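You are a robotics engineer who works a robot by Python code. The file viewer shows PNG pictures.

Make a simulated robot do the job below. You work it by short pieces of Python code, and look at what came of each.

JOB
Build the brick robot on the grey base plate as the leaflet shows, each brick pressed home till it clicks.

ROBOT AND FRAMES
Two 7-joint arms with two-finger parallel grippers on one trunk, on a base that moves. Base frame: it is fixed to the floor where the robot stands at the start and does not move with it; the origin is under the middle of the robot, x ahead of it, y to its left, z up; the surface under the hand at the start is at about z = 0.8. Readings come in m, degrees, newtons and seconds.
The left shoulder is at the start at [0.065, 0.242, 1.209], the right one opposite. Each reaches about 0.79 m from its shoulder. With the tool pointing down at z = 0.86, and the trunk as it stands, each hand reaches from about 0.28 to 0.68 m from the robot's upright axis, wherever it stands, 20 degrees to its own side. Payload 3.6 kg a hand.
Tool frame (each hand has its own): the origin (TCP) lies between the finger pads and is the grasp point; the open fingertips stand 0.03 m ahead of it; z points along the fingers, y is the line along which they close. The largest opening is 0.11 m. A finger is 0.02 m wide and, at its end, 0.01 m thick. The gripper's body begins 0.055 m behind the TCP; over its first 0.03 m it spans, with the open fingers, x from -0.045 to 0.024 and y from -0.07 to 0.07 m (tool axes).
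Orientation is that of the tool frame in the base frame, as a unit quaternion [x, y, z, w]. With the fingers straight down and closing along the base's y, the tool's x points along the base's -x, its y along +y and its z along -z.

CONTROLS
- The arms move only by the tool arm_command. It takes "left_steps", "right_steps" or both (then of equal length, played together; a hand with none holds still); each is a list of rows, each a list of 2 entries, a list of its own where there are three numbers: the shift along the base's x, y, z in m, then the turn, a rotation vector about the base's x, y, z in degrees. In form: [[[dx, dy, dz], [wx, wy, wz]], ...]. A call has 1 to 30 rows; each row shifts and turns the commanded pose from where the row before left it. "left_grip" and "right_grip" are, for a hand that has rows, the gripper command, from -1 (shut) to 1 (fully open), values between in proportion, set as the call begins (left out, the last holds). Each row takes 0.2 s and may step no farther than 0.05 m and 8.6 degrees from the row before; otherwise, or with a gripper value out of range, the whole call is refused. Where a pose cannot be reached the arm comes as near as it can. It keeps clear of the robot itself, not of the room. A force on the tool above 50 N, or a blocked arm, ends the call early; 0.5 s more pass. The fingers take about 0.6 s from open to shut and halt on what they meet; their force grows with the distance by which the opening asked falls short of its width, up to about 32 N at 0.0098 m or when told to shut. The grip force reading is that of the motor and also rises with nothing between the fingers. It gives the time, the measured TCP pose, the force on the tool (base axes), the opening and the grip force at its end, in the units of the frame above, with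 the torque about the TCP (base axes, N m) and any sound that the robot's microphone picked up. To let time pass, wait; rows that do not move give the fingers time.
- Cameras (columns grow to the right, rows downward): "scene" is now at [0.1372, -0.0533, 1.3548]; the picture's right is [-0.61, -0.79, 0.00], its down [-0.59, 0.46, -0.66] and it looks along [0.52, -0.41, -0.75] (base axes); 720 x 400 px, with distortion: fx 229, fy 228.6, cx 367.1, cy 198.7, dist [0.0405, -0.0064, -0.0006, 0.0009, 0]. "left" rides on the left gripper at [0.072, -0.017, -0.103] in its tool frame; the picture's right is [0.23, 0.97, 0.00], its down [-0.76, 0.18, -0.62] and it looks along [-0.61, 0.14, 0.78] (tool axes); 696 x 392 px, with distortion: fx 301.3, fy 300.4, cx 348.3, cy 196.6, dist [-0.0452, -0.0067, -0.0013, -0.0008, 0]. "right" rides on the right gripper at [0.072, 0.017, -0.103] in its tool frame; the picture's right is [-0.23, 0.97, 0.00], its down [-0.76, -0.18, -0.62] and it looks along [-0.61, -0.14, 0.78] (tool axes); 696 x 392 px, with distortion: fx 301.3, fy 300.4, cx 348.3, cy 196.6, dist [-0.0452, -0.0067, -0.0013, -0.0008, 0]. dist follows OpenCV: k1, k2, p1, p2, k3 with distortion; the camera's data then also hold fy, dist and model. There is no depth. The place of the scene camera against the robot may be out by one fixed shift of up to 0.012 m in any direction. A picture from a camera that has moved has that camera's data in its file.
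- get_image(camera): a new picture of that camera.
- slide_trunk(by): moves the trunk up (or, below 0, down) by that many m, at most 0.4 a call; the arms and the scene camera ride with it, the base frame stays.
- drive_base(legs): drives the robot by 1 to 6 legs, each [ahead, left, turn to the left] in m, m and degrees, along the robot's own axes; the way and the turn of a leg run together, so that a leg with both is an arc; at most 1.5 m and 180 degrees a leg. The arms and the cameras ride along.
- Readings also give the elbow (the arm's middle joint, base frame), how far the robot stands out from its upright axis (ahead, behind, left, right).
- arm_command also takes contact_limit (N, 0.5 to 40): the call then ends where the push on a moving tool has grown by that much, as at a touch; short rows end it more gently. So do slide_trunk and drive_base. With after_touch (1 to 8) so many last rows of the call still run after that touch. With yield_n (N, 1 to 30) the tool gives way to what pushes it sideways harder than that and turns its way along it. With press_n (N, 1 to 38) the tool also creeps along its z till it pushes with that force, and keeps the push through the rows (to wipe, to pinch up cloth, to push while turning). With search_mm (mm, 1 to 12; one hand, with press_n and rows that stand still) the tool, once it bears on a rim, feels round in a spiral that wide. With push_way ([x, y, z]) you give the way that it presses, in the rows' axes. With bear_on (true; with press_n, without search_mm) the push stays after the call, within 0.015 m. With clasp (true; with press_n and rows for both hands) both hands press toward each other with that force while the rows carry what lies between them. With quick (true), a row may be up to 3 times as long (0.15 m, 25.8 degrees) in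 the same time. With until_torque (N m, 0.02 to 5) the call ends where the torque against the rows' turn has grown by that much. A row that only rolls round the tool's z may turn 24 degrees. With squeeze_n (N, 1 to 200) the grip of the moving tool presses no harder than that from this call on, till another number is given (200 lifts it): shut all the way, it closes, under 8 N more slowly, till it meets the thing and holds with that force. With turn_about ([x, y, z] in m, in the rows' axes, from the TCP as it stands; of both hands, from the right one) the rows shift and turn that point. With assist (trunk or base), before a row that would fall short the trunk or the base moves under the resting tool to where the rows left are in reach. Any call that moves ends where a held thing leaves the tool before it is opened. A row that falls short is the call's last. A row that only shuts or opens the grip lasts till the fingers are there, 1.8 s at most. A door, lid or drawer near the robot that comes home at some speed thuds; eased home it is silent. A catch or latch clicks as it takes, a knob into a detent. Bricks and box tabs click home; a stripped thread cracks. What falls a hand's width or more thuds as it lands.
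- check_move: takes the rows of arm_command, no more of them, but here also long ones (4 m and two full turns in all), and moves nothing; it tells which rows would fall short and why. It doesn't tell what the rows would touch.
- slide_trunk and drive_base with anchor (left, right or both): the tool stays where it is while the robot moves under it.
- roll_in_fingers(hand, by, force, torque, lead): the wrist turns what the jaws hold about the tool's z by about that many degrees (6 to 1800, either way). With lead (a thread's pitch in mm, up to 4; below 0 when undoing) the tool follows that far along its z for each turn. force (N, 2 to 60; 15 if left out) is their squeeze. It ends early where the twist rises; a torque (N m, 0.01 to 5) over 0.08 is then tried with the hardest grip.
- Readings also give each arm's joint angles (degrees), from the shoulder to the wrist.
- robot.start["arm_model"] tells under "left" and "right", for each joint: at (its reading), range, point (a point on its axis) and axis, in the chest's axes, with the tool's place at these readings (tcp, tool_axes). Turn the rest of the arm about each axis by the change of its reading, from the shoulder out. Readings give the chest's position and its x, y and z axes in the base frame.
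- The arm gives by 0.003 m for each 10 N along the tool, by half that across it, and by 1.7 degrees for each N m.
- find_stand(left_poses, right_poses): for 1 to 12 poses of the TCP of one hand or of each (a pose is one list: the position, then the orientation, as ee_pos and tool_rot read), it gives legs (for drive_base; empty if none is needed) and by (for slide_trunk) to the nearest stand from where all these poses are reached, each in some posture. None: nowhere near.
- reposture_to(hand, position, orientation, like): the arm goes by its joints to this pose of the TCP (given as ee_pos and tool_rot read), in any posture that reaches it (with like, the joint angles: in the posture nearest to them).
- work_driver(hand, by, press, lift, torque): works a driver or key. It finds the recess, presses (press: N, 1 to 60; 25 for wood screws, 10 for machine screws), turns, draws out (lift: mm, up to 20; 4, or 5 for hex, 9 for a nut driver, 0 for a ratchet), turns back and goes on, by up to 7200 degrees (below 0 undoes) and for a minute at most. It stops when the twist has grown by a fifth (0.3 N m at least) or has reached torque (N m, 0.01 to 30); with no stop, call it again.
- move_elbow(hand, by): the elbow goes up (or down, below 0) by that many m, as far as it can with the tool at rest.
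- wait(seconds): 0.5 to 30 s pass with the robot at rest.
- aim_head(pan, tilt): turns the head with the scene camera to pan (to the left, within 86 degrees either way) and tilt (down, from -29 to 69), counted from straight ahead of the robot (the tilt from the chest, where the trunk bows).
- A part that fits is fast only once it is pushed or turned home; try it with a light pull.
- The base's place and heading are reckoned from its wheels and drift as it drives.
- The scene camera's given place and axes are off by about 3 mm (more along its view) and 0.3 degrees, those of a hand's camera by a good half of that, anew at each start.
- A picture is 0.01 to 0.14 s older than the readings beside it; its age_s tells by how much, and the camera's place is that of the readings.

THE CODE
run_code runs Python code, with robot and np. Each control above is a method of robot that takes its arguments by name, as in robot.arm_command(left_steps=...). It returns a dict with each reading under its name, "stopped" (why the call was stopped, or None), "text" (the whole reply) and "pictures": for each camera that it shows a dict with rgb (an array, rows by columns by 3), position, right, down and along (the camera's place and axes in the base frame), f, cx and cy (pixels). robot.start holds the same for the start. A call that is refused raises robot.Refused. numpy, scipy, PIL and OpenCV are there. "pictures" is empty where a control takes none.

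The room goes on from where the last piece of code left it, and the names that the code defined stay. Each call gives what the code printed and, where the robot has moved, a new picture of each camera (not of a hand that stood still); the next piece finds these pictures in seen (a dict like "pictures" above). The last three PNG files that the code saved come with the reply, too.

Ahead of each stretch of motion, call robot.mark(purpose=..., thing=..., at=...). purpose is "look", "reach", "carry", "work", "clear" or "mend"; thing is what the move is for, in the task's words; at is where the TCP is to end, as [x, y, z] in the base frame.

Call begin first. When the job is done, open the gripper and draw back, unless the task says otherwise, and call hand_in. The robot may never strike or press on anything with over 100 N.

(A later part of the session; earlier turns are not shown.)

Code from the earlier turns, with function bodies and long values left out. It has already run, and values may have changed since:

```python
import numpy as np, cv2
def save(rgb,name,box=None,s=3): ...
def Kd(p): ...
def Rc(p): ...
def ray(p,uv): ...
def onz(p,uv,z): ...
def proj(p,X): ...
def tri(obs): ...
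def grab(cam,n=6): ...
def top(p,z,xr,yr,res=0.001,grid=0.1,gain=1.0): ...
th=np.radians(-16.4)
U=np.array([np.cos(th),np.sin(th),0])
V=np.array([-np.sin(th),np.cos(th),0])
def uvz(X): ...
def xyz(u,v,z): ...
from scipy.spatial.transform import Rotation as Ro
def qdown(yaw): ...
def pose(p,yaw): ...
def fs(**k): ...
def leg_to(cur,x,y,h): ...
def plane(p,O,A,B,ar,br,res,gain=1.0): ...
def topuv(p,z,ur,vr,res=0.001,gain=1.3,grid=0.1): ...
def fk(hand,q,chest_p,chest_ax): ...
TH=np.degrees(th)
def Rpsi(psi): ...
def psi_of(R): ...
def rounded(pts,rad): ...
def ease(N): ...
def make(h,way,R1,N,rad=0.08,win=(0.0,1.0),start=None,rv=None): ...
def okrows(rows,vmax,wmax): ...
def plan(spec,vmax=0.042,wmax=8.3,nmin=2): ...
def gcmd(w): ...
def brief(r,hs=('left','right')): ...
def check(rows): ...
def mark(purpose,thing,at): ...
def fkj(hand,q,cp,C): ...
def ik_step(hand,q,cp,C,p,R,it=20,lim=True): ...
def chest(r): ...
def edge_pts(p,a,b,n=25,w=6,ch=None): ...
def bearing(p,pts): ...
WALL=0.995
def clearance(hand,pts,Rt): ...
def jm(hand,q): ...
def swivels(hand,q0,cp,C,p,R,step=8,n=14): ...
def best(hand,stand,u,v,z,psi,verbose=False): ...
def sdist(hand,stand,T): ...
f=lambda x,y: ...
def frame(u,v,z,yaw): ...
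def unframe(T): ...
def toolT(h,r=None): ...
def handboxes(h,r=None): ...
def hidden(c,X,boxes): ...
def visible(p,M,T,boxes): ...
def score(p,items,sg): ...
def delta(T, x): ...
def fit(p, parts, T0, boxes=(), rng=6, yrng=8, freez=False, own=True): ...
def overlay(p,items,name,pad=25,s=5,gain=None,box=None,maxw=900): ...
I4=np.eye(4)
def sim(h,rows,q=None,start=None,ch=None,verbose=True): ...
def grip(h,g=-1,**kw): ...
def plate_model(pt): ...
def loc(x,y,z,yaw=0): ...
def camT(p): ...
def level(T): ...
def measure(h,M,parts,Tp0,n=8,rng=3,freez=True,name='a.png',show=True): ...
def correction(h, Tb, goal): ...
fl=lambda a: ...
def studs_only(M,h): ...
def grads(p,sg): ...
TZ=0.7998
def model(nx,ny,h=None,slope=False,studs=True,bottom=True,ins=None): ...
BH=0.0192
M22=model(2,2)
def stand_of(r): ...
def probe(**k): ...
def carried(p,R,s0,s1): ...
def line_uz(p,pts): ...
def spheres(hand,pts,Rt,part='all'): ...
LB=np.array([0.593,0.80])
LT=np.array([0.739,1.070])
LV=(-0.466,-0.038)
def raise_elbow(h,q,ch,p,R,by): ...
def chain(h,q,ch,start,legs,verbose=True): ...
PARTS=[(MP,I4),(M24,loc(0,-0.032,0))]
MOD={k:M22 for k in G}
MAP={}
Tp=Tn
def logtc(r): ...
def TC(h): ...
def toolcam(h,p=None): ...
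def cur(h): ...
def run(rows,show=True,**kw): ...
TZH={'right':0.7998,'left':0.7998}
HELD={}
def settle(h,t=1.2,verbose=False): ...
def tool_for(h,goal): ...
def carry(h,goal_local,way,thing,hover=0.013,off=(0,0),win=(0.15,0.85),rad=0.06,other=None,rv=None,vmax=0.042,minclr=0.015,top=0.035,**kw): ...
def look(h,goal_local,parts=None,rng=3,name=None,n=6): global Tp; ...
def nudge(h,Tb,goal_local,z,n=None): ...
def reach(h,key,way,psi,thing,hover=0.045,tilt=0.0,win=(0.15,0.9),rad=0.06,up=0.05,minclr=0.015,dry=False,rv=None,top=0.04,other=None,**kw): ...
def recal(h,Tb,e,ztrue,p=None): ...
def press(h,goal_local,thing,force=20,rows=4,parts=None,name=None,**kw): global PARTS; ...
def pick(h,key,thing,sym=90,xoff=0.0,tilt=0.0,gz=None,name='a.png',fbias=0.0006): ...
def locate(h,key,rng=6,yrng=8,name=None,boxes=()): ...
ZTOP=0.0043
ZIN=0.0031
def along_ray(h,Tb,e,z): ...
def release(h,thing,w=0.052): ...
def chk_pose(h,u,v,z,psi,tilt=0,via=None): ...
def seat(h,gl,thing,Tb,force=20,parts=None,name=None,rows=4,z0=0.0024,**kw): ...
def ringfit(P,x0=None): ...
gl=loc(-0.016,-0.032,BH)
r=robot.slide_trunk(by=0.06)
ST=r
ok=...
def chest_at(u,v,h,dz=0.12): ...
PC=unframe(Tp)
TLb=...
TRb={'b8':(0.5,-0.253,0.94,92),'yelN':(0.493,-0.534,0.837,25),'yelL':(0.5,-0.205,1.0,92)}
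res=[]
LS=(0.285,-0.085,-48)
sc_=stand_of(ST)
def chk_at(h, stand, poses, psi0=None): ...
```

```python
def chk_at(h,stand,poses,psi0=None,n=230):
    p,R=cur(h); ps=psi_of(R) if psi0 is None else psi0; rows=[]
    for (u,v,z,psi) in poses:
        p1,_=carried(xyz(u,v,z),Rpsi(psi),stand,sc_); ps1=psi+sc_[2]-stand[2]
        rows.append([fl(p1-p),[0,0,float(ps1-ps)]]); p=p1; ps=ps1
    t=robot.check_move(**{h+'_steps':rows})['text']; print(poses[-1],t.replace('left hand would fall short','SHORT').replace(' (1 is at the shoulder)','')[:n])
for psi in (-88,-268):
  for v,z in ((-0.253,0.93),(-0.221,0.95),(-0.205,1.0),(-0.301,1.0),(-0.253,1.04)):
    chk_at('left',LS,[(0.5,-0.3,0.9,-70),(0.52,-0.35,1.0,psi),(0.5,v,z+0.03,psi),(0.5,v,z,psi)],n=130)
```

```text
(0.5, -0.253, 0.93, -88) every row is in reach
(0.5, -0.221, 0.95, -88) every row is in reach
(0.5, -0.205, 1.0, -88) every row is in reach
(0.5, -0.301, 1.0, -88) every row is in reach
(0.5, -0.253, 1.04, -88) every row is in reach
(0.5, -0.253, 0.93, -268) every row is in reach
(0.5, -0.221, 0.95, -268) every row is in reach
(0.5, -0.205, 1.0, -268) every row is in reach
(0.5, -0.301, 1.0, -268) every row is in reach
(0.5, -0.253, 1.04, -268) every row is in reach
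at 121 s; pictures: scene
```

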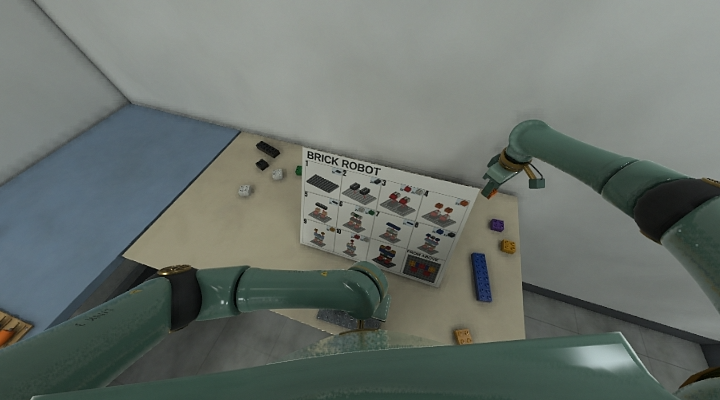

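```python
park,Rpark=carried(xyz(0.865,-0.215,1.16),Rpsi(-123),LS,sc_); print(uvz(park),psi_of(Rpark))
pl0,Rl0=cur('left'); a=uvz(pl0)
other={'left':dict(way=[xyz(a[0]+0.006,a[1],0.905),xyz(0.51,-0.12,0.96),xyz(0.54,0.08,1.09),park],R1=Rpark,win=(0.15,1.0),rad=0.03,start=(pl0,Rl0))}
gl=loc(0.016,-0.032,2*BH)
Tt=tool_for('right',Tp@gl); pe=Tt[:3,3]+[0,0,0.012]; print(uvz(pe),psi_of(Ro.from_matrix(Tt[:3,:3])))
wayR=[(0.89,-0.565,1.0),(0.80,-0.575,1.13),(0.69,-0.44,1.15),(0.555,-0.31,1.03)]
spec={'right':dict(way=[xyz(*w) for w in wayR]+[pe+[0,0,0.035],pe],R1=Ro.from_matrix(Tt[:3,:3]),win=(0.25,0.85),rad=0.06,start=cur('right')),**other}
rows=plan(spec); check(rows)
def both(rows):
    cp,C=chest(ST); Q={h:np.array(ST[h+'_joint angles'],float) for h in rows}; Ps={h:list(cur(h)) for h in rows}; dm=[]
    for i in range(len(rows['left'])):
        S_={}
        for h in rows:
            d,w=rows[h][i]; Ps[h][0]=Ps[h][0]+d; Ps[h][1]=Ro.from_rotvec(w,degrees=True)*Ps[h][1]
            Q[h],e,pts=ik_step(h,Q[h],cp,C,Ps[h][0],Ps[h][1].as_matrix(),it=8); S_[h]=spheres(h,pts,Ps[h][1].as_matrix())
        dm.append((np.linalg.norm(S_['left'][0][:,None]-S_['right'][0][None],axis=2)-S_['left'][1][:,None]-S_['right'][1][None]).min())
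    print('arms apart',round(min(dm),3)); return min(dm)
both(rows); sim('right',rows['right']); q,_=sim('left',rows['left'])
chL=chest_at(*LS); st=(xyz(0.865,-0.215,1.16),Rpsi(-123))
for by in (0,0.05,0.1,0.15):
    q1=q if by==0 else raise_elbow('left',q,chL,*st,by)[0]; print(by,np.round(q1))
    chain('left',q1,chL,st,[([(0.865,-0.225,0.95),(0.829,-0.243,0.885)],-123),([(0.829,-0.243,0.837)],-123)])
```

```text
[0.5896 0.1495 1.16  ] -52.19999999999999
[ 0.5009 -0.2848  0.8975] 2.7586528770073073
21 rows: every row is in reach
arms apart 0.271
sim right leaflet 0.038 (row 8) wall 0.026 err 0.0000 jm 11 [  54.   16. -102.  112.   79. -103.  154.] elb [ 0.6446 -0.5317  1.1327]
sim left leaflet 0.114 (row 0) wall 0.344 err 0.0000 jm 21 [  77.   54.  -63.   91.  128. -131.    6.] elb [0.3087 0.1748 1.2852]
0 [  77.   54.  -63.   91.  128. -131.    6.]
sim left leaflet 0.013 (row 10) wall 0.066 err 0.0000 jm 35 [ 46.  38. -60.  73.  85. -93. -18.] elb [0.7424 0.0229 1.1496]
sim left leaflet -0.015 (row 1) wall 0.102 err 0.0000 jm 56 [ 44.  33. -60.  63.  79. -85. -25.] elb [0.7269 0.0064 1.1324]
0.05 [  96.   56.  -91.   91.  128. -112.   -4.]
sim left leaflet 0.039 (row 10) wall 0.066 err 0.0000 jm 37 [ 64.  41. -93.  73.  96. -75. -18.] elb [0.7734 0.0075 1.2087]
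sim left leaflet 0.029 (row 1) wall 0.102 err 0.0000 jm 54 [ 60.  36. -92.  63.  94. -69. -24.] elb [ 0.7574 -0.0096  1.1824]
0.1 [ 113.   54. -116.   91.  131.  -97.  -12.]
sim left leaflet 0.039 (row 10) wall 0.066 err 0.0000 jm 30 [  78.   38. -117.   73.  105.  -61.  -21.] elb [ 0.783  -0.0182  1.2514]
sim left leaflet 0.038 (row 1) wall 0.102 err 0.0000 jm 30 [  71.   34. -116.   63.  105.  -57.  -27.] elb [ 0.7675 -0.0342  1.2177]
0.15 [ 126.   47. -138.   91.  137.  -83.  -21.]
sim left leaflet 0.039 (row 10) wall 0.066 err 0.0000 jm 9 [  87.   32. -137.   73.  116.  -49.  -26.] elb [ 0.781  -0.0493  1.2846]
sim left leaflet 0.040 (row 1) wall 0.102 err 0.0000 jm 12 [  79.   29. -134.   63.  117.  -46.  -31.] elb [ 0.7671 -0.0611  1.2435]
at 121 s; pictures: scene
```

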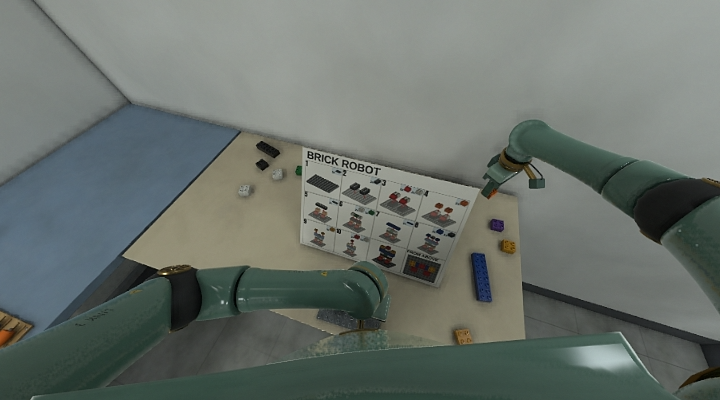

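```python
other['left']['way'][0]=xyz(a[0]+0.008,a[1],0.92)
spec.update(other); rows=plan(spec)
print(np.round(uvz(np.cumsum([r_[0] for r_ in rows['left'][:6]],0))*1e3))
if check(rows) and both(rows)>0.1:
    mark('carry','orange brick',Tt[:3,3]); r=run(rows); settle('right')
    Tb,e,yaw=look('right',gl,rng=4,name='a.png')
    if not r['stopped'] and np.abs(e[:2]).max()<0.008 and seat('right',gl,'orange brick',Tb): release('right','orange brick')
```

```text
[[ 1. -0.  9.]
 [ 5.  0. 32.]
 [10. 14. 58.]
 [16. 41. 67.]
 [21. 70. 74.]
 [27. 99. 81.]]
21 rows: every row is in reach
arms apart 0.269
t 125.7 right [ 0.5007 -0.2842  0.901 ] psi 2.5 gap 0.0306 F [-0.9  0.1 -0.1] q [54, 16, -102, 112, 79, -102, 154] elb [ 0.65  -0.533  1.136]
t 125.7 left [0.5897 0.1487 1.1593] psi -52.0 gap 0.0525 F [ 0.2 -0.4 -0.3] q [75, 53, -62, 91, 127, -131, 6] elb [0.31  0.176 1.284]
  off goal (u,v,z) mm [-4.25  0.59 17.4 ] yaw 0.02 | slip [0.15 0.  ] -0.2 | scores 0.70 0.72 plate [ 0.4881 -0.2542  0.8047  2.0239] tilt [ 0.14 -0.23]
  off goal (u,v,z) mm [1.03 0.16 3.81] yaw 0.08 | slip [0.2  0.02] -0.1 | scores 0.68 0.72 plate [ 0.4874 -0.254   0.8049  1.9322] tilt [ 0.43 -0.25]
    F [ 0.  -0.1 11.9]
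  recal shift mm [-0.2   0.04  0.34]
    slide [-1.24 -0.29  2.77] 0.0
  off goal (u,v,z) mm [-0.26  0.16  3.85] yaw -0.10 | slip [0.22 0.03] -0.1 | scores 0.69 0.72 plate [ 0.4879 -0.254   0.805   2.0717] tilt [ 0.1  -0.24]
    F [ 1.1 -0.4  1.1]
t 128.5 right [ 0.5049 -0.2849  0.8833] psi 2.3 gap 0.0306 F [ 0.1 -3.4 19.3] q [53, 16, -102, 109, 76, -100, 151] elb [ 0.638 -0.532  1.128]
   STOPPED: None HEARD: click
  off goal (u,v,z) mm [-0.23  0.23  0.07] yaw -0.12 | slip [0.28 0.01] 0.0 | scores 0.65 0.72 plate [ 0.4868 -0.2539  0.8058  2.1468] tilt [-0.02 -0.04]
HOME or2
unloaded F [ 1.1 -0.2  1.6] opened 0.0522 [ 0.5036 -0.2831  0.8836]
at 130 s; pictures: scene, right, left, a.png
```

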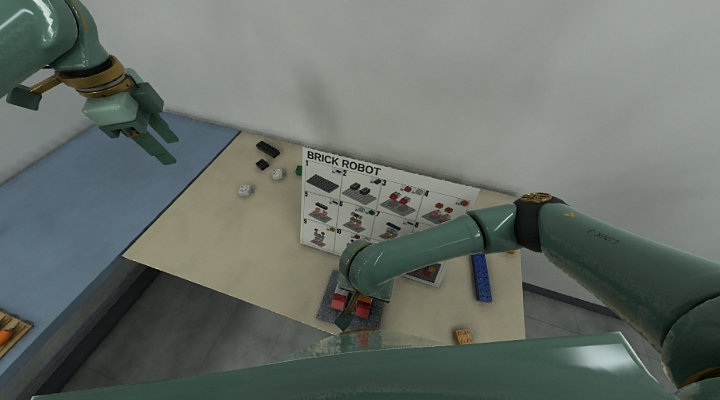

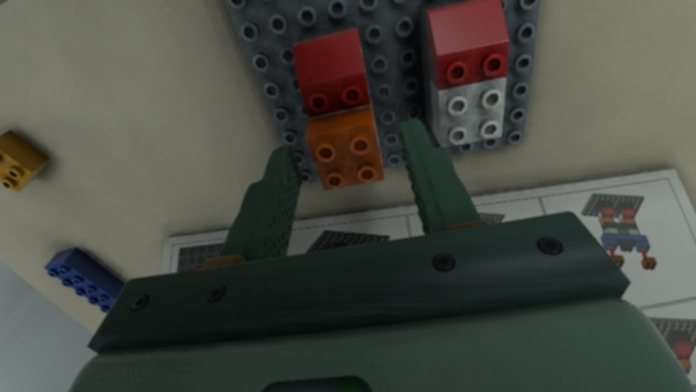

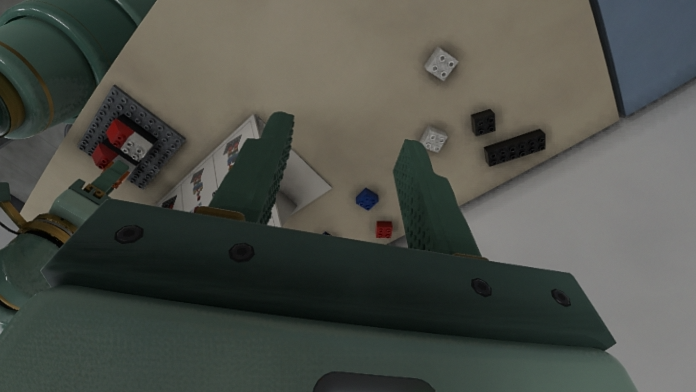

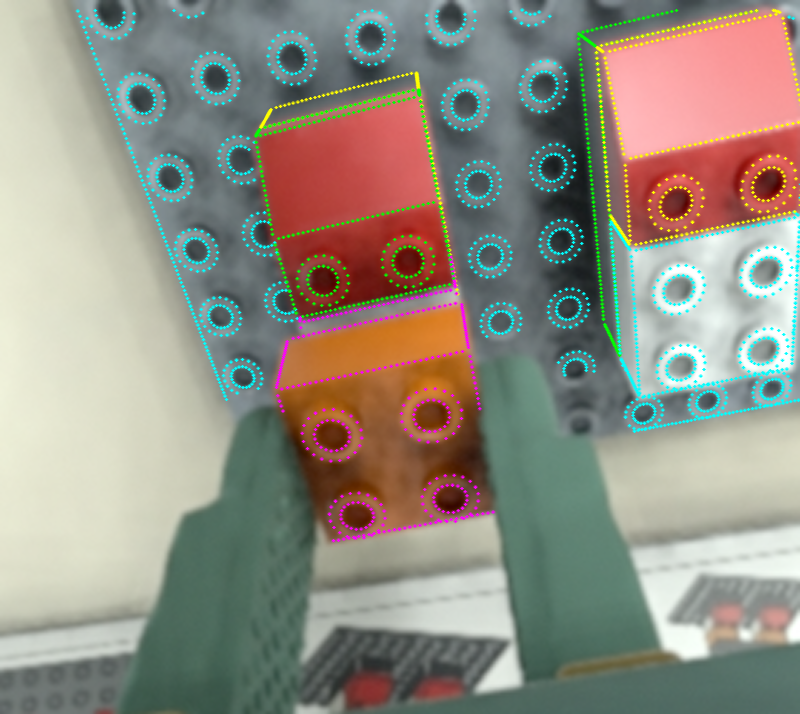

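```python
p0=uvz(cur('right')[0])
ok=reach('right','b8',[(p0[0]+0.005,p0[1],0.94),(0.555,-0.46,0.94),(0.62,-0.568,0.925)],10,'blue 2x8 brick',up=0,top=0.025,rad=0.035)
if ok and locate('right','b8',name='b.png',yrng=4): ok=pick('right','b8','blue 2x8 brick',sym=180,fbias=0.0005)
```

```text
sim right leaflet 0.033 (row 11) wall 0.269 err 0.0000 jm 7 [  56.   71. -102.  118.   70.  -66.   90.] elb [ 0.6051 -0.793   1.2477]
12 rows: every row is in reach
t 132.5 right [ 0.6604 -0.5723  0.8826] psi 9.9 gap 0.0522 F [1.  0.3 0. ] q [54, 72, -101, 117, 70, -65, 89] elb [ 0.6   -0.797  1.247]
b8 [ 0.6566 -0.5701  0.7995  9.4283] score 0.73 moved [-1.6 -0.9  0.  -0.5]
4 rows: every row is in reach
t 133.8 right [ 0.6546 -0.567   0.8362] psi 9.9 gap 0.0522 F [-0.2 -0.2 -0.6] q [51, 65, -104, 109, 64, -59, 90] elb [ 0.61  -0.776  1.221]
gap 0.0304 held, in tool mm [-0.5 -0.6 35.8] yaw to tool -0.31 score 0.71 z: free 0.7982 tcp 0.7989 used 0.7984
at 135 s; pictures: scene, right, b.png, a.png
```

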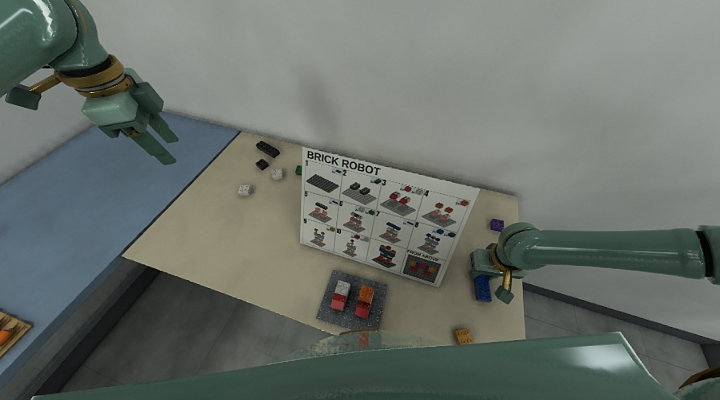

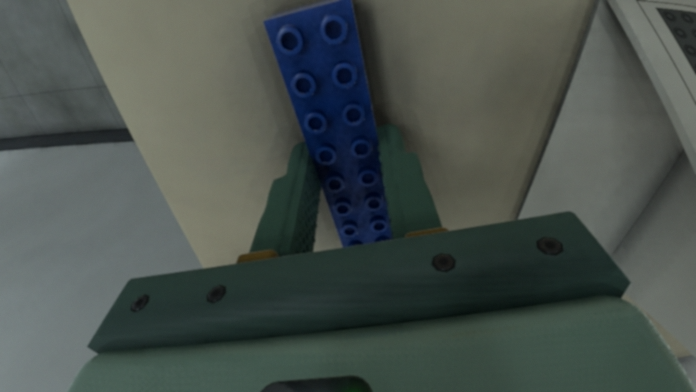

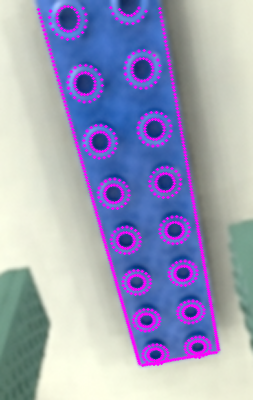

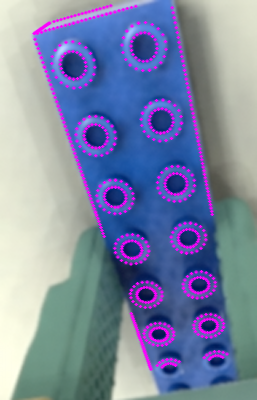

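```python
p0,R0_=cur('right'); rows=plan({'right':dict(way=[p0+[0,0,0.085]],R1=R0_,start=(p0,R0_))})
if check(rows):
    mark('carry','blue 2x8 brick',p0+[0,0,0.085]); r=run(rows); settle('right')
    s0=stand_of(ST); tg=xyz(LS[0],LS[1],0); leg=leg_to(ST['robot x, y, heading'],tg[0],tg[1],LS[2]+TH); print(leg)
    # sweep test
    mn=[]
    for f_ in np.linspace(0,1,15):
        t=np.radians(leg[2]*f_)+1e-9; Vm=np.array([[np.sin(t)/t,-(1-np.cos(t))/t],[(1-np.cos(t))/t,np.sin(t)/t]]); d=Vm@np.array(leg[:2])*f_; a=np.radians(s0[2])
        s=(s0[0]+d[0]*np.cos(a)-d[1]*np.sin(a),s0[1]+d[0]*np.sin(a)+d[1]*np.cos(a),s0[2]+leg[2]*f_)
        mn.append([s[0]]+[c for h in ('left','right') for c in clearance(h,*fkj(h,ST[h+'_joint angles'],*chest_at(*s))[:2])])
    mn=np.array(mn); print('max u',mn[:,0].max(),'clear',mn[:,1:].min(0))
    if mn[:,1:].min()>0.025 and mn[:,0].max()<0.29:
        mark('reach','second orange brick',xyz(0.829,-0.243,0.837))
        r=robot.drive_base(legs=[leg]); ST=r; brief(r); print(stand_of(r))
        if not r['stopped']:
            r=robot.aim_head(pan=35,tilt=58); ST=r; settle('left')
```

```text
4 rows: every row is in reach
t 135.9 right [ 0.656  -0.5661  0.9194] psi 9.7 gap 0.0304 F [-0.2  1.   0.3] q [59, 75, -100, 124, 74, -71, 92] elb [ 0.595 -0.806  1.265]
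[-0.05368253160433166, 0.28363670167627025, -70.80000000000001]
max u 0.28499999986568614 clear [0.0685 0.0652 0.0392 0.2867]
t 139.5 stopped None chest [ 0.3026 -0.1142  1.3304] trunk [-0.443, 0.32]
  left [ 0.8703 -0.237   1.1598] psi -123.61 lean [ 0.16 -0.02] gap 0.0525 gf 0.1 F [-0.5  0.1 -0.1] T [-0.    0.01  0.02] 
    q [76.0, 53.8, -62.0, 91.4, 127.9, -131.4, 6.9] elb [0.8043 0.0387 1.2824]
  right [ 0.2135 -0.5261  0.9193] psi -61.51 lean [ 0.11 -0.04] gap 0.0304 gf 31.9 F [-0.6 -0.7 -0.1] T [-0.01 -0.01  0.04] 
    q [59.0, 75.3, -100.7, 124.3, 74.8, -71.6, 92.0] elb [-0.0323 -0.5479  1.268 ]
(np.float64(0.2923192822614471), np.float64(-0.09607506033384744), np.float64(-48.6))
at 141 s; pictures: scene, right, left
```

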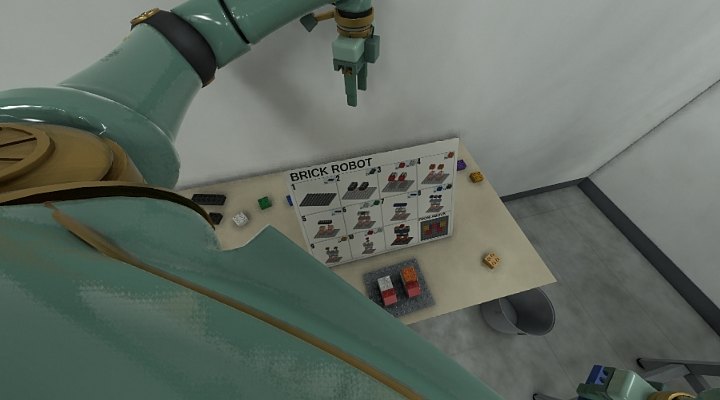

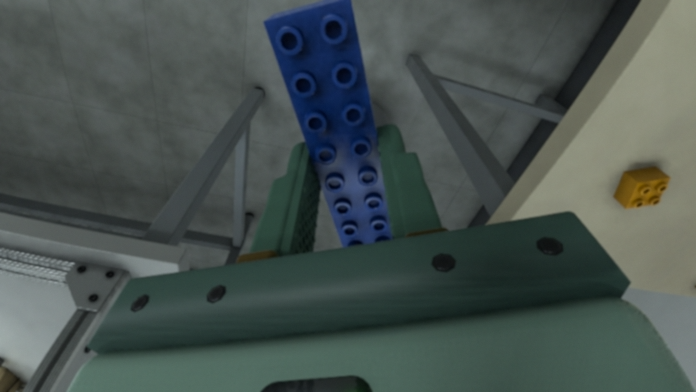

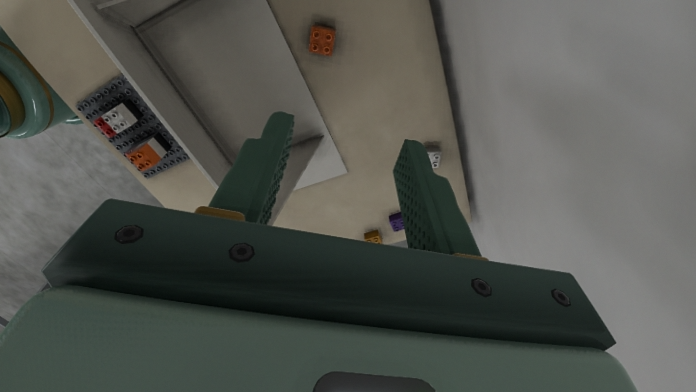

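```python
pl_=grab('left',6); pr=grab('right',4); S5=grab('scene',6)
print('other table legs',uvz(onz(pr,[(258,92),(248,215),(412,58)],0.0)),'top',uvz(onz(pr,[(182,247),(5,213)],0.75)))
T_,s,it=fit(pl_,[(M22,I4)],frame(*MAP['or1'][:2],TZH['left'],MAP['or1'][3]),handboxes('left'),rng=18,yrng=0); print('or1',MAP['or1'],unframe(T_),s); o1=unframe(T_)
u_=unframe(Tp); T2,s,it2=fit(pl_,PARTS,frame(u_[0],u_[1],0.8075,u_[3]),handboxes('left'),rng=15,yrng=0); print('plate',u_,unframe(T2),s)
overlay(pl_,it2,'a.png',s=5,maxw=600)
T3,s,it3=fit(S5,PARTS,frame(u_[0]-0.005,u_[1],0.805,u_[3]),rng=15,yrng=0); print('plate scene',unframe(T3),s)
for k in ('yelN','green','wh4','blk26','yelF'):
    T_,s,_=fit(S5,[(MOD[k],I4)],frame(MAP[k][0],MAP[k][1],TZ,MAP[k][3]),rng=18,yrng=0); print(k,MAP[k],np.round(unframe(T_)-MAP[k],4),round(s,2))
print('base rear corner',uvz(onz(pl_,[(347,172)],0.807)),'table back',uvz(onz(pl_,[(433,20),(462,190)],0.802)))
```

```text
other table legs [[-0.0088 -0.8748  0.    ]
 [-0.0044 -1.4595  0.    ]
 [ 0.4568 -0.6337  0.    ]] top [[ 0.0554 -0.8061  0.75  ]
 [-0.1804 -0.8088  0.75  ]]
or1 [ 0.8294 -0.2429  0.7998 57.2105] [ 0.8342 -0.2349  0.802  58.7196] 0.6821242872571273
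plate [ 0.4868 -0.2539  0.8058  2.1468] [ 0.4898 -0.2507  0.8075  3.5418] 0.7693183942314591
plate scene [ 0.4858 -0.2512  0.805   3.5109] 0.6840435388736198
yelN [ 0.4931 -0.5342  0.7998 25.2168] [0.0035 0.0038 0.     1.8413] 0.95
green [ 0.8494  0.0873  0.7998 13.6531] [-0.0037  0.0079  0.      3.2811] 1.09
wh4 [ 0.8052  0.1602  0.7998 32.0606] [-0.0044  0.0067  0.     -1.65  ] 0.85
blk26 [ 0.909   0.2643  0.7998 73.6574] [-0.0057  0.0081  0.     -0.3849] 0.92
yelF [ 0.7722 -0.6406  0.7998 -1.2029] [0.0049 0.0075 0.     2.0266] 1.07
base rear corner [[ 0.7891 -0.453   0.807 ]] table back [[ 0.9837 -0.2647  0.802 ]
 [ 0.9822 -0.5731  0.802 ]]
at 141 s; pictures: a.png
```

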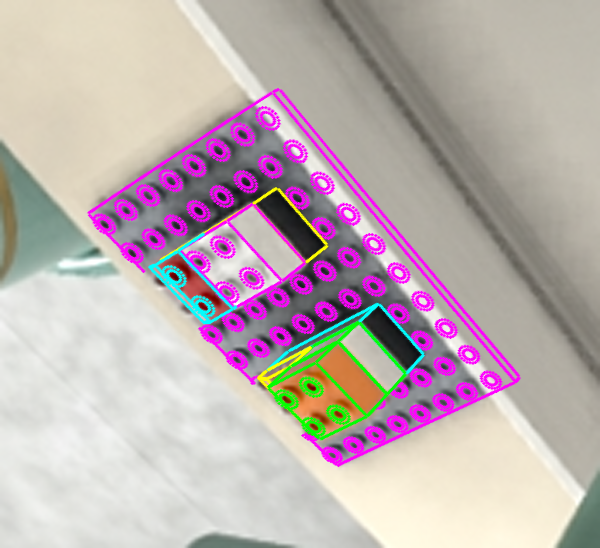

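```python
def remap(dth,old_pt,new_world):
    global TH,th,U,V,LB,LT,LV,WALL
    TH+=dth; th=np.radians(TH); U=np.array([np.cos(th),np.sin(th),0]); V=np.array([-np.sin(th),np.cos(th),0])
    d=uvz(new_world)[:2]-np.array(old_pt)[:2]; print('map shift',d)
    for k in MAP: MAP[k]=MAP[k]+[d[0],d[1],0,0]
    LB=LB+[d[0],0]; LT=LT+[d[0],0]; WALL+=d[0]; LV=(LV[0]+d[1],LV[1]+d[1]); return d
w_=xyz(o1[0]-0.001,o1[1],0.8); remap(1.25,MAP['or1'],w_)
Tp=T2; print(unframe(Tp),stand_of(ST),LT,LV,WALL)
T_,s,it=fit(pl_,[(M22,I4)],frame(*MAP['or1'][:2],TZH['left'],MAP['or1'][3]),handboxes('left'),rng=3,yrng=0); MAP['or1']=unframe(T_); print(MAP['or1'])
b=MAP['or1']; mark('reach','second orange brick',xyz(b[0],b[1],0.837))
r=robot.move_elbow(hand='left',by=0.09); ST=r; brief(r,['left']); settle('left')
ok=reach('left','or1',[(0.866,-0.24,0.95)],b[3]-180,'second orange brick',up=0,top=0,minclr=0.025)
if ok and locate('left','or1',name='b.png'): ok=pick('left','or1','second orange brick',fbias=0.001)
```

```text
map shift [-0.0015 -0.0101]
[ 0.4842 -0.2613  0.8075  2.2918] (np.float64(0.2899869375006498), np.float64(-0.10257790248876325), np.float64(-49.75000000000001)) [0.7375 1.07  ] (np.float64(-0.4761133384608861), np.float64(-0.04811333846088605)) 0.9934755620416185
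[ 0.8289 -0.253   0.802  57.461 ]
t 142.6 stopped None chest [ 0.2984 -0.1204  1.3304] trunk [-0.443, 0.32]
  left [ 0.8662 -0.2552  1.1586] psi -124.72 lean [ 0.16 -0.03] gap 0.0525 gf 0.3 F [ 0.2 -0.   1. ] T [-0.02 -0.01  0.02] 
    q [107.8, 55.5, -107.8, 91.4, 129.7, -101.8, -9.1] elb [0.8061 0.0254 1.371 ]
sim left leaflet 0.040 (row 8) wall 0.065 err 0.0000 jm 36 [  74.   45. -111.   78.   99.  -64.  -17.] elb [ 0.7941 -0.0221  1.2429]
9 rows: every row is in reach
t 144.8 left [ 0.8302 -0.2539  0.8845] psi -122.5 gap 0.0525 F [ 0.5 -0.9 -0.2] q [74, 44, -111, 77, 100, -63, -17] elb [ 0.792 -0.021  1.243]
or1 [ 0.8289 -0.2514  0.802  57.2099] score 0.95 moved [ 0.   1.7  0.  -0.3]
4 rows: every row is in reach
t 146.0 left [ 0.8285 -0.254   0.836 ] psi -122.8 gap 0.0525 F [-0.7 -1.1  0.1] q [68, 40, -110, 69, 97, -58, -21] elb [ 0.781 -0.039  1.215]
gap 0.0303 held, in tool mm [-0.4 -1.7 34.4] yaw to tool 0.10 score 0.87 z: free 0.8033 tcp 0.8032 used 0.8024
at 147 s; pictures: scene, left, b.png, a.png
```

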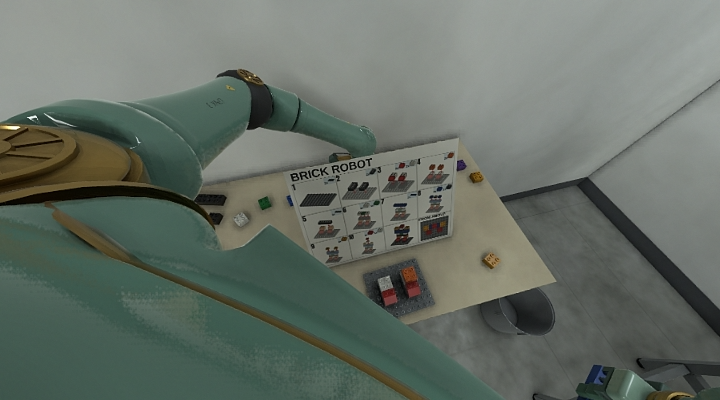

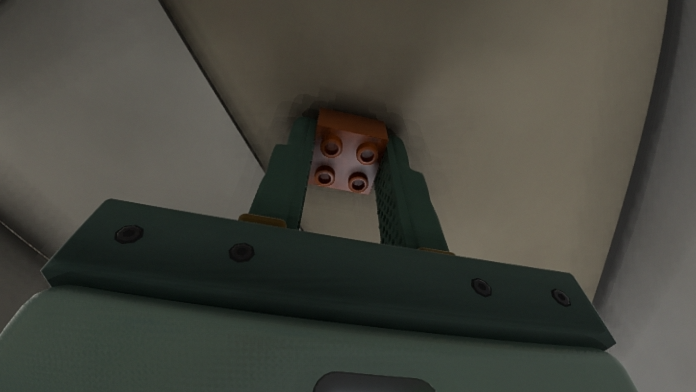

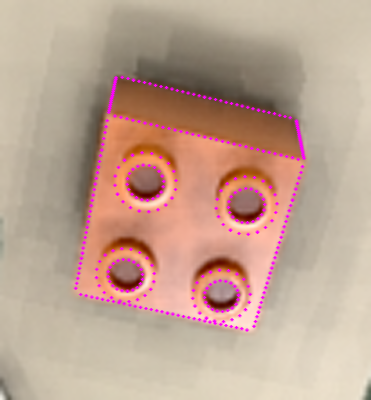

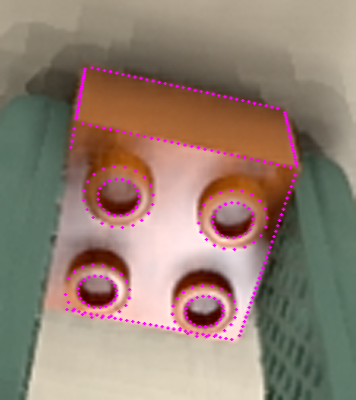

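```python
def place(h,gl,way,thing,force=20,parts=None,rng=5,lim=0.009,w=0.052,rows=4,**kw):
    if not carry(h,gl,way,thing,**kw): return False
    Tb,e,yaw=look(h,gl,parts,rng=rng,name='a.png')
    if np.abs(e[:2]).max()>lim or e[2]<0.004: print('check first'); return False
    if not seat(h,gl,thing,Tb,force=force,parts=parts,z0=0.003,rows=rows): return False
    release(h,thing,w); return True
gl=loc(0.016,0.032,2*BH,180); p0=uvz(cur('left')[0])
ok=place('left',gl,[(p0[0]+0.002,p0[1],0.88),(0.866,-0.25,0.95),(0.866,-0.25,1.165),(0.66,-0.25,1.165),(0.52,-0.245,1.0)],'second orange brick',win=(0.4,0.9),hover=0.013,minclr=0.025)
```

```text
sim left leaflet 0.045 (row 0) wall 0.064 err 0.0000 jm 10 [  68.   23. -119.  120.   73.  -85.    7.] elb [ 0.7417 -0.116   1.193 ]
22 rows: every row is in reach
t 151.8 left [ 0.5    -0.2296  0.8888] psi -177.9 gap 0.0303 F [ 0.5 -0.4 -0.4] q [69, 22, -120, 119, 72, -83, 6] elb [ 0.742 -0.12   1.194]
  off goal (u,v,z) mm [-0.84 -0.52  9.36] yaw -0.34 | slip [-0.15  0.1 ] 0.1 | scores 0.87 1.04 plate [ 0.4872 -0.26    0.8077  2.4289] tilt [-0.09 -0.21]
  off goal (u,v,z) mm [-1.39  1.03  4.31] yaw 0.15 | slip [-0.23  0.07] 0.2 | scores 0.86 1.04 plate [ 0.4854 -0.2608  0.8073  2.444 ] tilt [-0.08 -0.23]
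    F [1.2 1.9 5.1]
  recal shift mm [-0.   -0.   -0.01]
    slide [ 1.7  -1.26  0.53] 0.0
  off goal (u,v,z) mm [-0.13 -0.65  4.96] yaw 0.18 | slip [-0.22  0.1 ] 0.1 | scores 0.86 1.03 plate [ 0.487  -0.2617  0.809   2.5034] tilt [-0.04 -0.28]
    F [-0.1  0.2  0.6]
    slide [ 0.13  0.65 -0.96] 0.0
  off goal (u,v,z) mm [ 1.2  -0.14  5.05] yaw 0.18 | slip [-0.17  0.09] 0.2 | scores 0.85 1.03 plate [ 0.4863 -0.2606  0.808   2.4167] tilt [-0.13 -0.23]
    F [0.1 0.2 0.5]
    slide [-1.2   0.14 -0.99] 0.0
  off goal (u,v,z) mm [-0.45 -0.1   4.39] yaw 0.16 | slip [-0.24  0.08] 0.2 | scores 0.84 1.00 plate [ 0.4873 -0.2609  0.8068  2.4856] tilt [-0.14 -0.25]
    F [0.3 0.6 0.7]
    slide [ 0.45  0.1  -0.92] 0.0
  off goal (u,v,z) mm [-0.21  0.17  3.33] yaw 0.10 | slip [-0.23  0.08] 0.2 | scores 0.84 1.02 plate [ 0.4878 -0.2616  0.8074  2.502 ] tilt [-0.12 -0.34]
    F [ 0.1 -0.5  0.8]
t 156.1 left [ 0.5008 -0.2296  0.8789] psi -177.5 gap 0.0303 F [ 2.2  3.2 19.8] q [67, 22, -120, 117, 71, -82, 5] elb [ 0.741 -0.122  1.19 ]
   STOPPED: None HEARD: click
  off goal (u,v,z) mm [-0.2   0.17  0.02] yaw 0.12 | slip [-0.17  0.08] 0.2 | scores 0.85 1.00 plate [ 0.4867 -0.2608  0.8081  2.5045] tilt [-0.1  -0.28]
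HOME or1
unloaded F [ 0.4  0.6 -1.3] opened 0.0528 [ 0.5029 -0.232   0.8805]
at 157 s; pictures: scene, left, a.png
```

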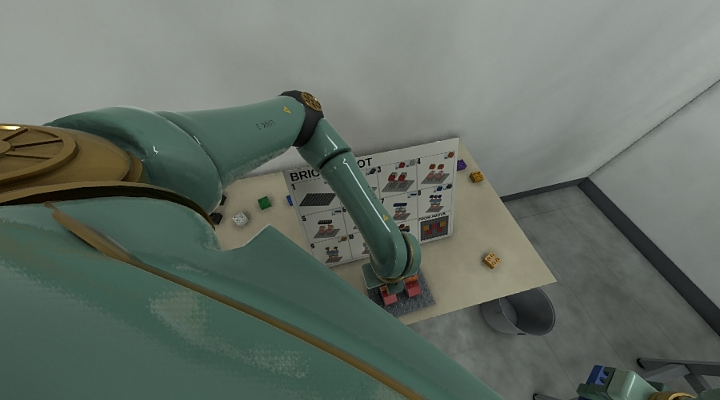

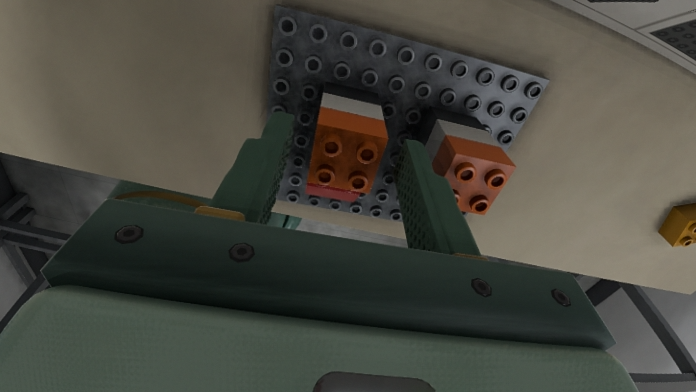

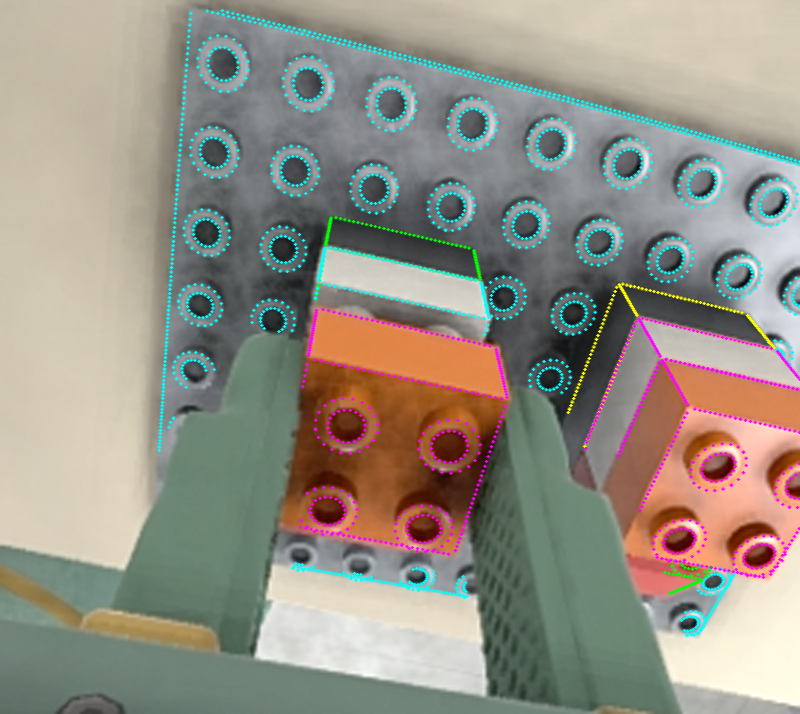

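```python
def seat(h,gl,thing,Tb,force=20,parts=None,name=None,rows=4,z0=0.0028,**kw):
    mark('work',thing,tool_for(h,Tp@gl)[:3,3])
    r=nudge(h,Tb,gl,z0); Lh=max(MOD[HELD[h]]['box'][1][:2])
    for k in range(6):
        Tb,e,yaw=look(h,gl,parts,rng=0); F=np.array(r[h+'_contact_force']); print('    F',np.round(uvz(F),1))
        e1=along_ray(h,Tb,e,ZIN); ey=abs(np.radians(yaw))*(Lh-0.008)
        if (np.linalg.norm(e1[:2])<0.0005 and e[2]<0.0040) or (np.linalg.norm(e[:2])<0.00042 and ey<0.0005) or (e[2]<0.0036 and F[2]>1.5 and np.linalg.norm(e1[:2])<0.0008):
            if press(h,gl,thing,force,rows,parts,name,**kw): return True
            Tb,e,yaw=look(h,gl,parts,rng=0)
            if e[2]<0.0035: print('in the lead-in but no click'); return False
            Tb,e=recal(h,Tb,e,ZTOP); F=np.array(ST[h+'_contact_force'])
            r=run({h:[[[0,0,float((F[2]-4)*0.00032)],[0,0,0]]]},show=False); settle(h); continue
        if F[2]>2 and e[2]>0.0036: Tb,e=recal(h,Tb,e,0.7*ZTOP+0.3*e[2])
        n=-e[:2]/np.linalg.norm(e[:2])
        lag=0.0 if F[2]<2 else np.clip(0.35*min(F[2],6)+(F[:2]@n),0,2.0)*0.00022
        d=n*(np.linalg.norm(e[:2])*(1.0 if F[2]>2 else 0.85)+lag)
        dz=(F[2]-6)*0.0003 if F[2]>6 else (-(4.5-F[2])*0.0003 if F[2]>1.5 else -(max(e[2]-ZTOP,0)+0.0013))
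        dy=-yaw if ey>0.0003 else 0.0
        print('    slide',np.round(uvz(np.r_[d,dz])*1e3,2),round(dy,2))
        r=run({h:[[fl([d[0]/2,d[1]/2,max(dz,0)+min(dz,0)/2]),[0,0,float(dy/2)]],[fl([d[0]/2,d[1]/2,min(dz,0)/2]),[0,0,float(dy/2)]]]},show=False); settle(h)
    print('NOT SEATED'); return False
print({k:np.round(MAP[k],3) for k in ('blk26','wh3','wh4','green','blk22','blue1','blue2','red')})
p0=uvz(cur('left')[0])
ok=reach('left','blk26',[(p0[0]+0.003,p0[1]-0.002,0.96),(0.56,-0.235,1.06),(0.68,-0.17,1.155),(0.80,0.02,1.14),(0.885,0.21,1.0)],MAP['blk26'][3]-180,'black 2x6 brick',up=0,minclr=0.012,rad=0.07)
if ok and locate('left','blk26',name='b.png',yrng=4): ok=pick('left','blk26','black 2x6 brick',sym=180,fbias=0.0005)
```

```text
{'blk26': array([ 0.907,  0.254,  0.8  , 73.657]), 'wh3': array([ 0.703,  0.218,  0.8  , 22.433]), 'wh4': array([ 0.804,  0.15 ,  0.8  , 32.061]), 'green': array([ 0.848,  0.077,  0.8  , 13.653]), 'blk22': array([ 0.828,  0.23 ,  0.8  , 70.243]), 'blue1': array([ 0.838, -0.013,  0.8  , 12.882]), 'blue2': array([ 0.878, -0.155,  0.8  ,  8.302]), 'red': array([ 0.927, -0.035,  0.8  , 49.531])}
sim left leaflet 0.043 (row 11) wall 0.018 err 0.0000 jm 3 [ 154.  134. -136.   65.   82.  -96.  -77.] elb [0.6268 0.2351 1.1404]
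25 rows: every row is in reach
t 162.8 left [0.9071 0.254  0.8805] psi -106.3 gap 0.0528 F [ 0.6 -0.4 -0.2] q [151, 132, -138, 64, 84, -92, -76] elb [0.628 0.242 1.149]
blk26 [ 0.9102  0.2533  0.802  73.3726] score 0.82 moved [ 2.8 -0.9  0.  -0.3]
4 rows: every row is in reach
t 164.0 left [0.9088 0.2519 0.8372] psi -106.9 gap 0.0528 F [-0.5  0.2 -0.4] q [159, 133, -145, 53, 79, -85, -84] elb [0.644 0.219 1.132]
gap 0.0304 held, in tool mm [-1.  -1.6 35.3] yaw to tool 0.21 score 0.73 z: free 0.8012 tcp 0.8017 used 0.8012
at 165 s; pictures: scene, left, b.png, a.png
```

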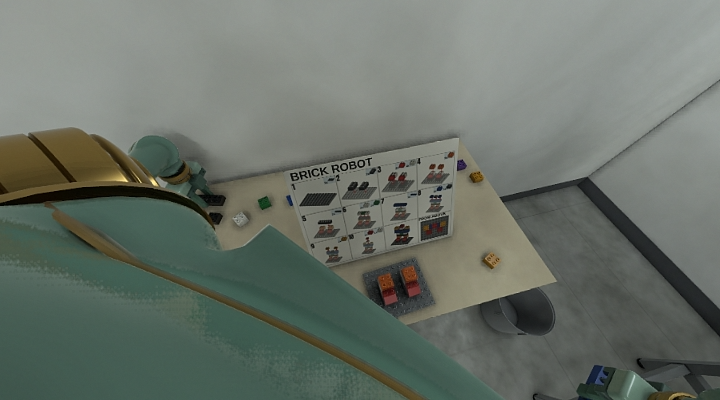

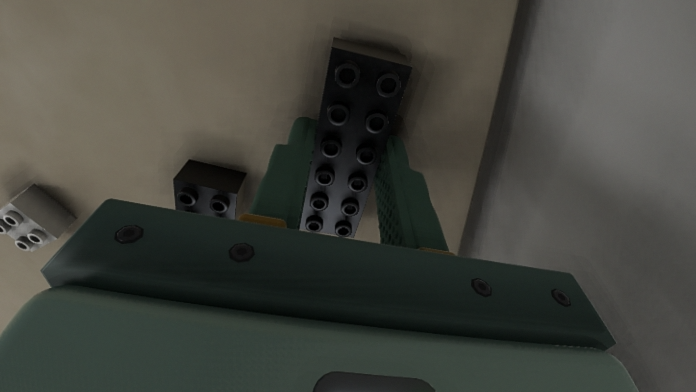

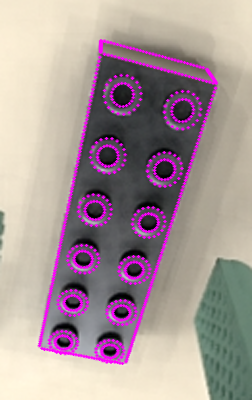

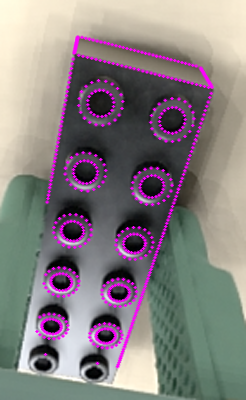

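```python
gl=loc(0.016,0,3*BH,-90); p0=uvz(cur('left')[0])
ok=place('left',gl,[(p0[0]-0.004,p0[1],0.90),(0.885,0.21,1.01),(0.80,0.02,1.15),(0.67,-0.19,1.165),(0.53,-0.258,1.03)],'black 2x6 brick',force=30,rows=5,win=(0.2,0.85),hover=0.013,minclr=0.015,rad=0.07)
```

```text
sim left leaflet 0.049 (row 12) wall 0.016 err 0.0000 jm 4 [  71.   22. -115.  118.   80.  -86.   94.] elb [ 0.7422 -0.1277  1.2049]
26 rows: every row is in reach
t 170.2 left [ 0.5039 -0.2607  0.9122] psi -87.9 gap 0.0304 F [-0.5  0.5 -1.4] q [71, 21, -116, 117, 79, -84, 93] elb [ 0.742 -0.133  1.208]
  off goal (u,v,z) mm [ 2.18 -1.22 11.92] yaw -0.21 | slip [0.17 0.1 ] -0.1 | scores 0.84 0.89 plate [ 0.4848 -0.2613  0.8074  2.559 ] tilt [ 0.1  -0.01]
  off goal (u,v,z) mm [ 0.44 -1.39  4.34] yaw -0.16 | slip [0.18 0.11] -0.1 | scores 0.82 0.89 plate [ 0.484  -0.2605  0.806   2.511 ] tilt [ 0.18 -0.04]
    F [0.  0.2 0.3]
    slide [-0.37  1.18 -1.34] 0.0
  off goal (u,v,z) mm [-0.16  0.24  4.02] yaw 0.24 | slip [0.18 0.09] -0.0 | scores 0.83 0.89 plate [ 0.4853 -0.2613  0.8079  2.1316] tilt [ 0.14 -0.08]
    F [0.2 1.3 1.1]
t 173.0 left [ 0.5019 -0.2617  0.9011] psi -87.9 gap 0.0304 F [ 2.6  5.3 32.2] q [70, 20, -116, 115, 78, -83, 92] elb [ 0.737 -0.131  1.199]
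   STOPPED: None HEARD: click
  off goal (u,v,z) mm [-0.17  0.29  0.02] yaw 0.21 | slip [0.17 0.1 ] -0.0 | scores 0.84 0.91 plate [ 0.4845 -0.2615  0.8089  2.2066] tilt [0.09 0.11]
HOME blk26
unloaded F [1.4 0.8 2.7] opened 0.0524 [ 0.503  -0.2613  0.8996]
at 174 s; pictures: scene, left, a.png
```

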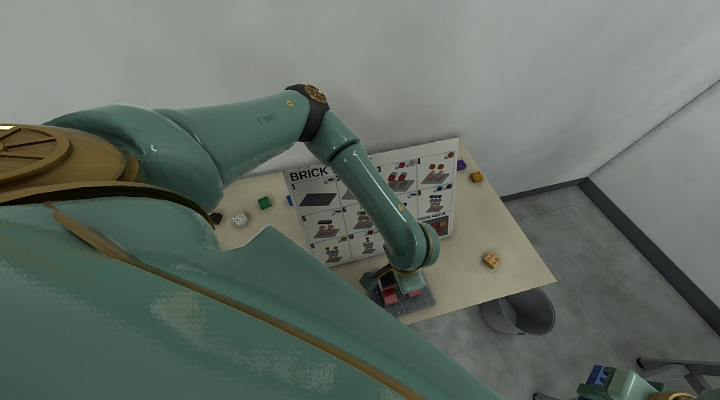

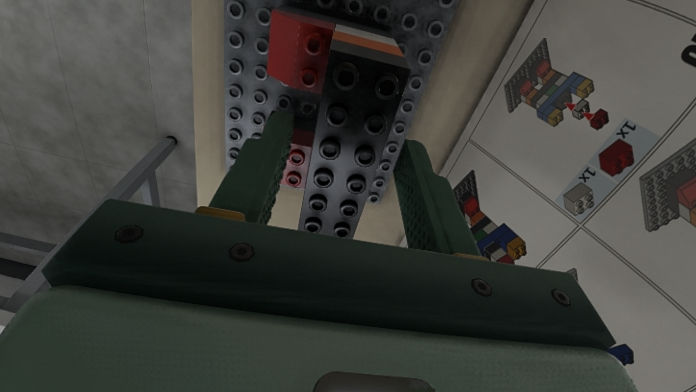

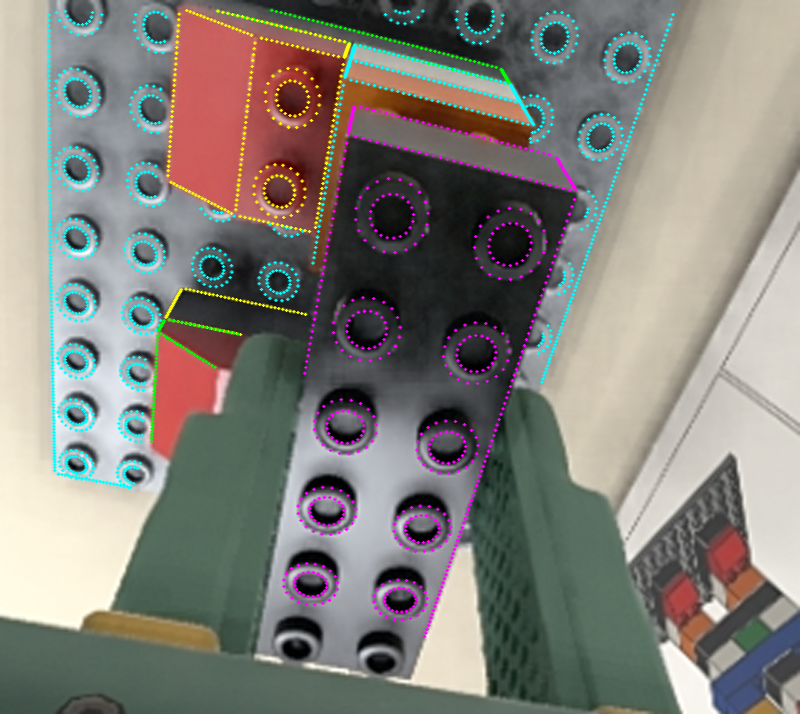

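```python
p0=uvz(cur('left')[0])
OUT=lambda p0:[(p0[0]+0.003,p0[1]-0.002,max(0.97,p0[2]+0.06)),(0.57,-0.24,1.08),(0.68,-0.17,1.155)]
for k,psi,w in (('wh4',-58,[(0.79,0.01,1.14),(0.805,0.13,1.0)]),('wh4',-148,[(0.79,0.01,1.14),(0.805,0.13,1.0)]),('wh3',-67.6,[(0.79,0.02,1.14),(0.76,0.17,1.0)]),('wh3',-157.6,[(0.79,0.02,1.14),(0.76,0.17,1.0)]),('green',-76.3,[(0.82,0.0,1.14),(0.848,0.07,1.0)])):
    print(k,psi); reach('left',k,OUT(p0)+w,psi,'',up=0,rad=0.07,dry=True)
```

```text
wh4 -58
sim left leaflet 0.037 (row 13) wall 0.125 err 0.0000 jm 3 [ 138.  143. -143.  102.   80.  -95.   -0.] elb [0.5485 0.2668 1.1426]
23 rows: every row is in reach
NOT RUN
wh4 -148
sim left leaflet 0.041 (row 12) wall 0.102 err 0.0000 jm 3 [ 137.  143. -143.  103.   80.  -94.  -90.] elb [0.5504 0.2689 1.146 ]
23 rows: every row is in reach
NOT RUN
wh3 -67.6
sim left leaflet 0.038 (row 12) wall 0.132 err 0.0000 jm 1 [ 108.  145. -142.  112.   76.  -67.  -17.] elb [0.493  0.3212 1.2418]
24 rows: every row is in reach
NOT RUN
wh3 -157.6
sim left leaflet 0.043 (row 10) wall 0.132 err 0.0000 jm 1 [ 108.  145. -142.  112.   76.  -67. -107.] elb [0.492  0.3209 1.241 ]
24 rows: every row is in reach
NOT RUN
green -76.3
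sim left leaflet 0.039 (row 12) wall 0.077 err 0.0000 jm 2 [  95.   91. -145.   98.   91.  -43.   -4.] elb [0.7412 0.2126 1.3045]
22 rows: every row is in reach
NOT RUN
at 174 s; pictures: scene
```

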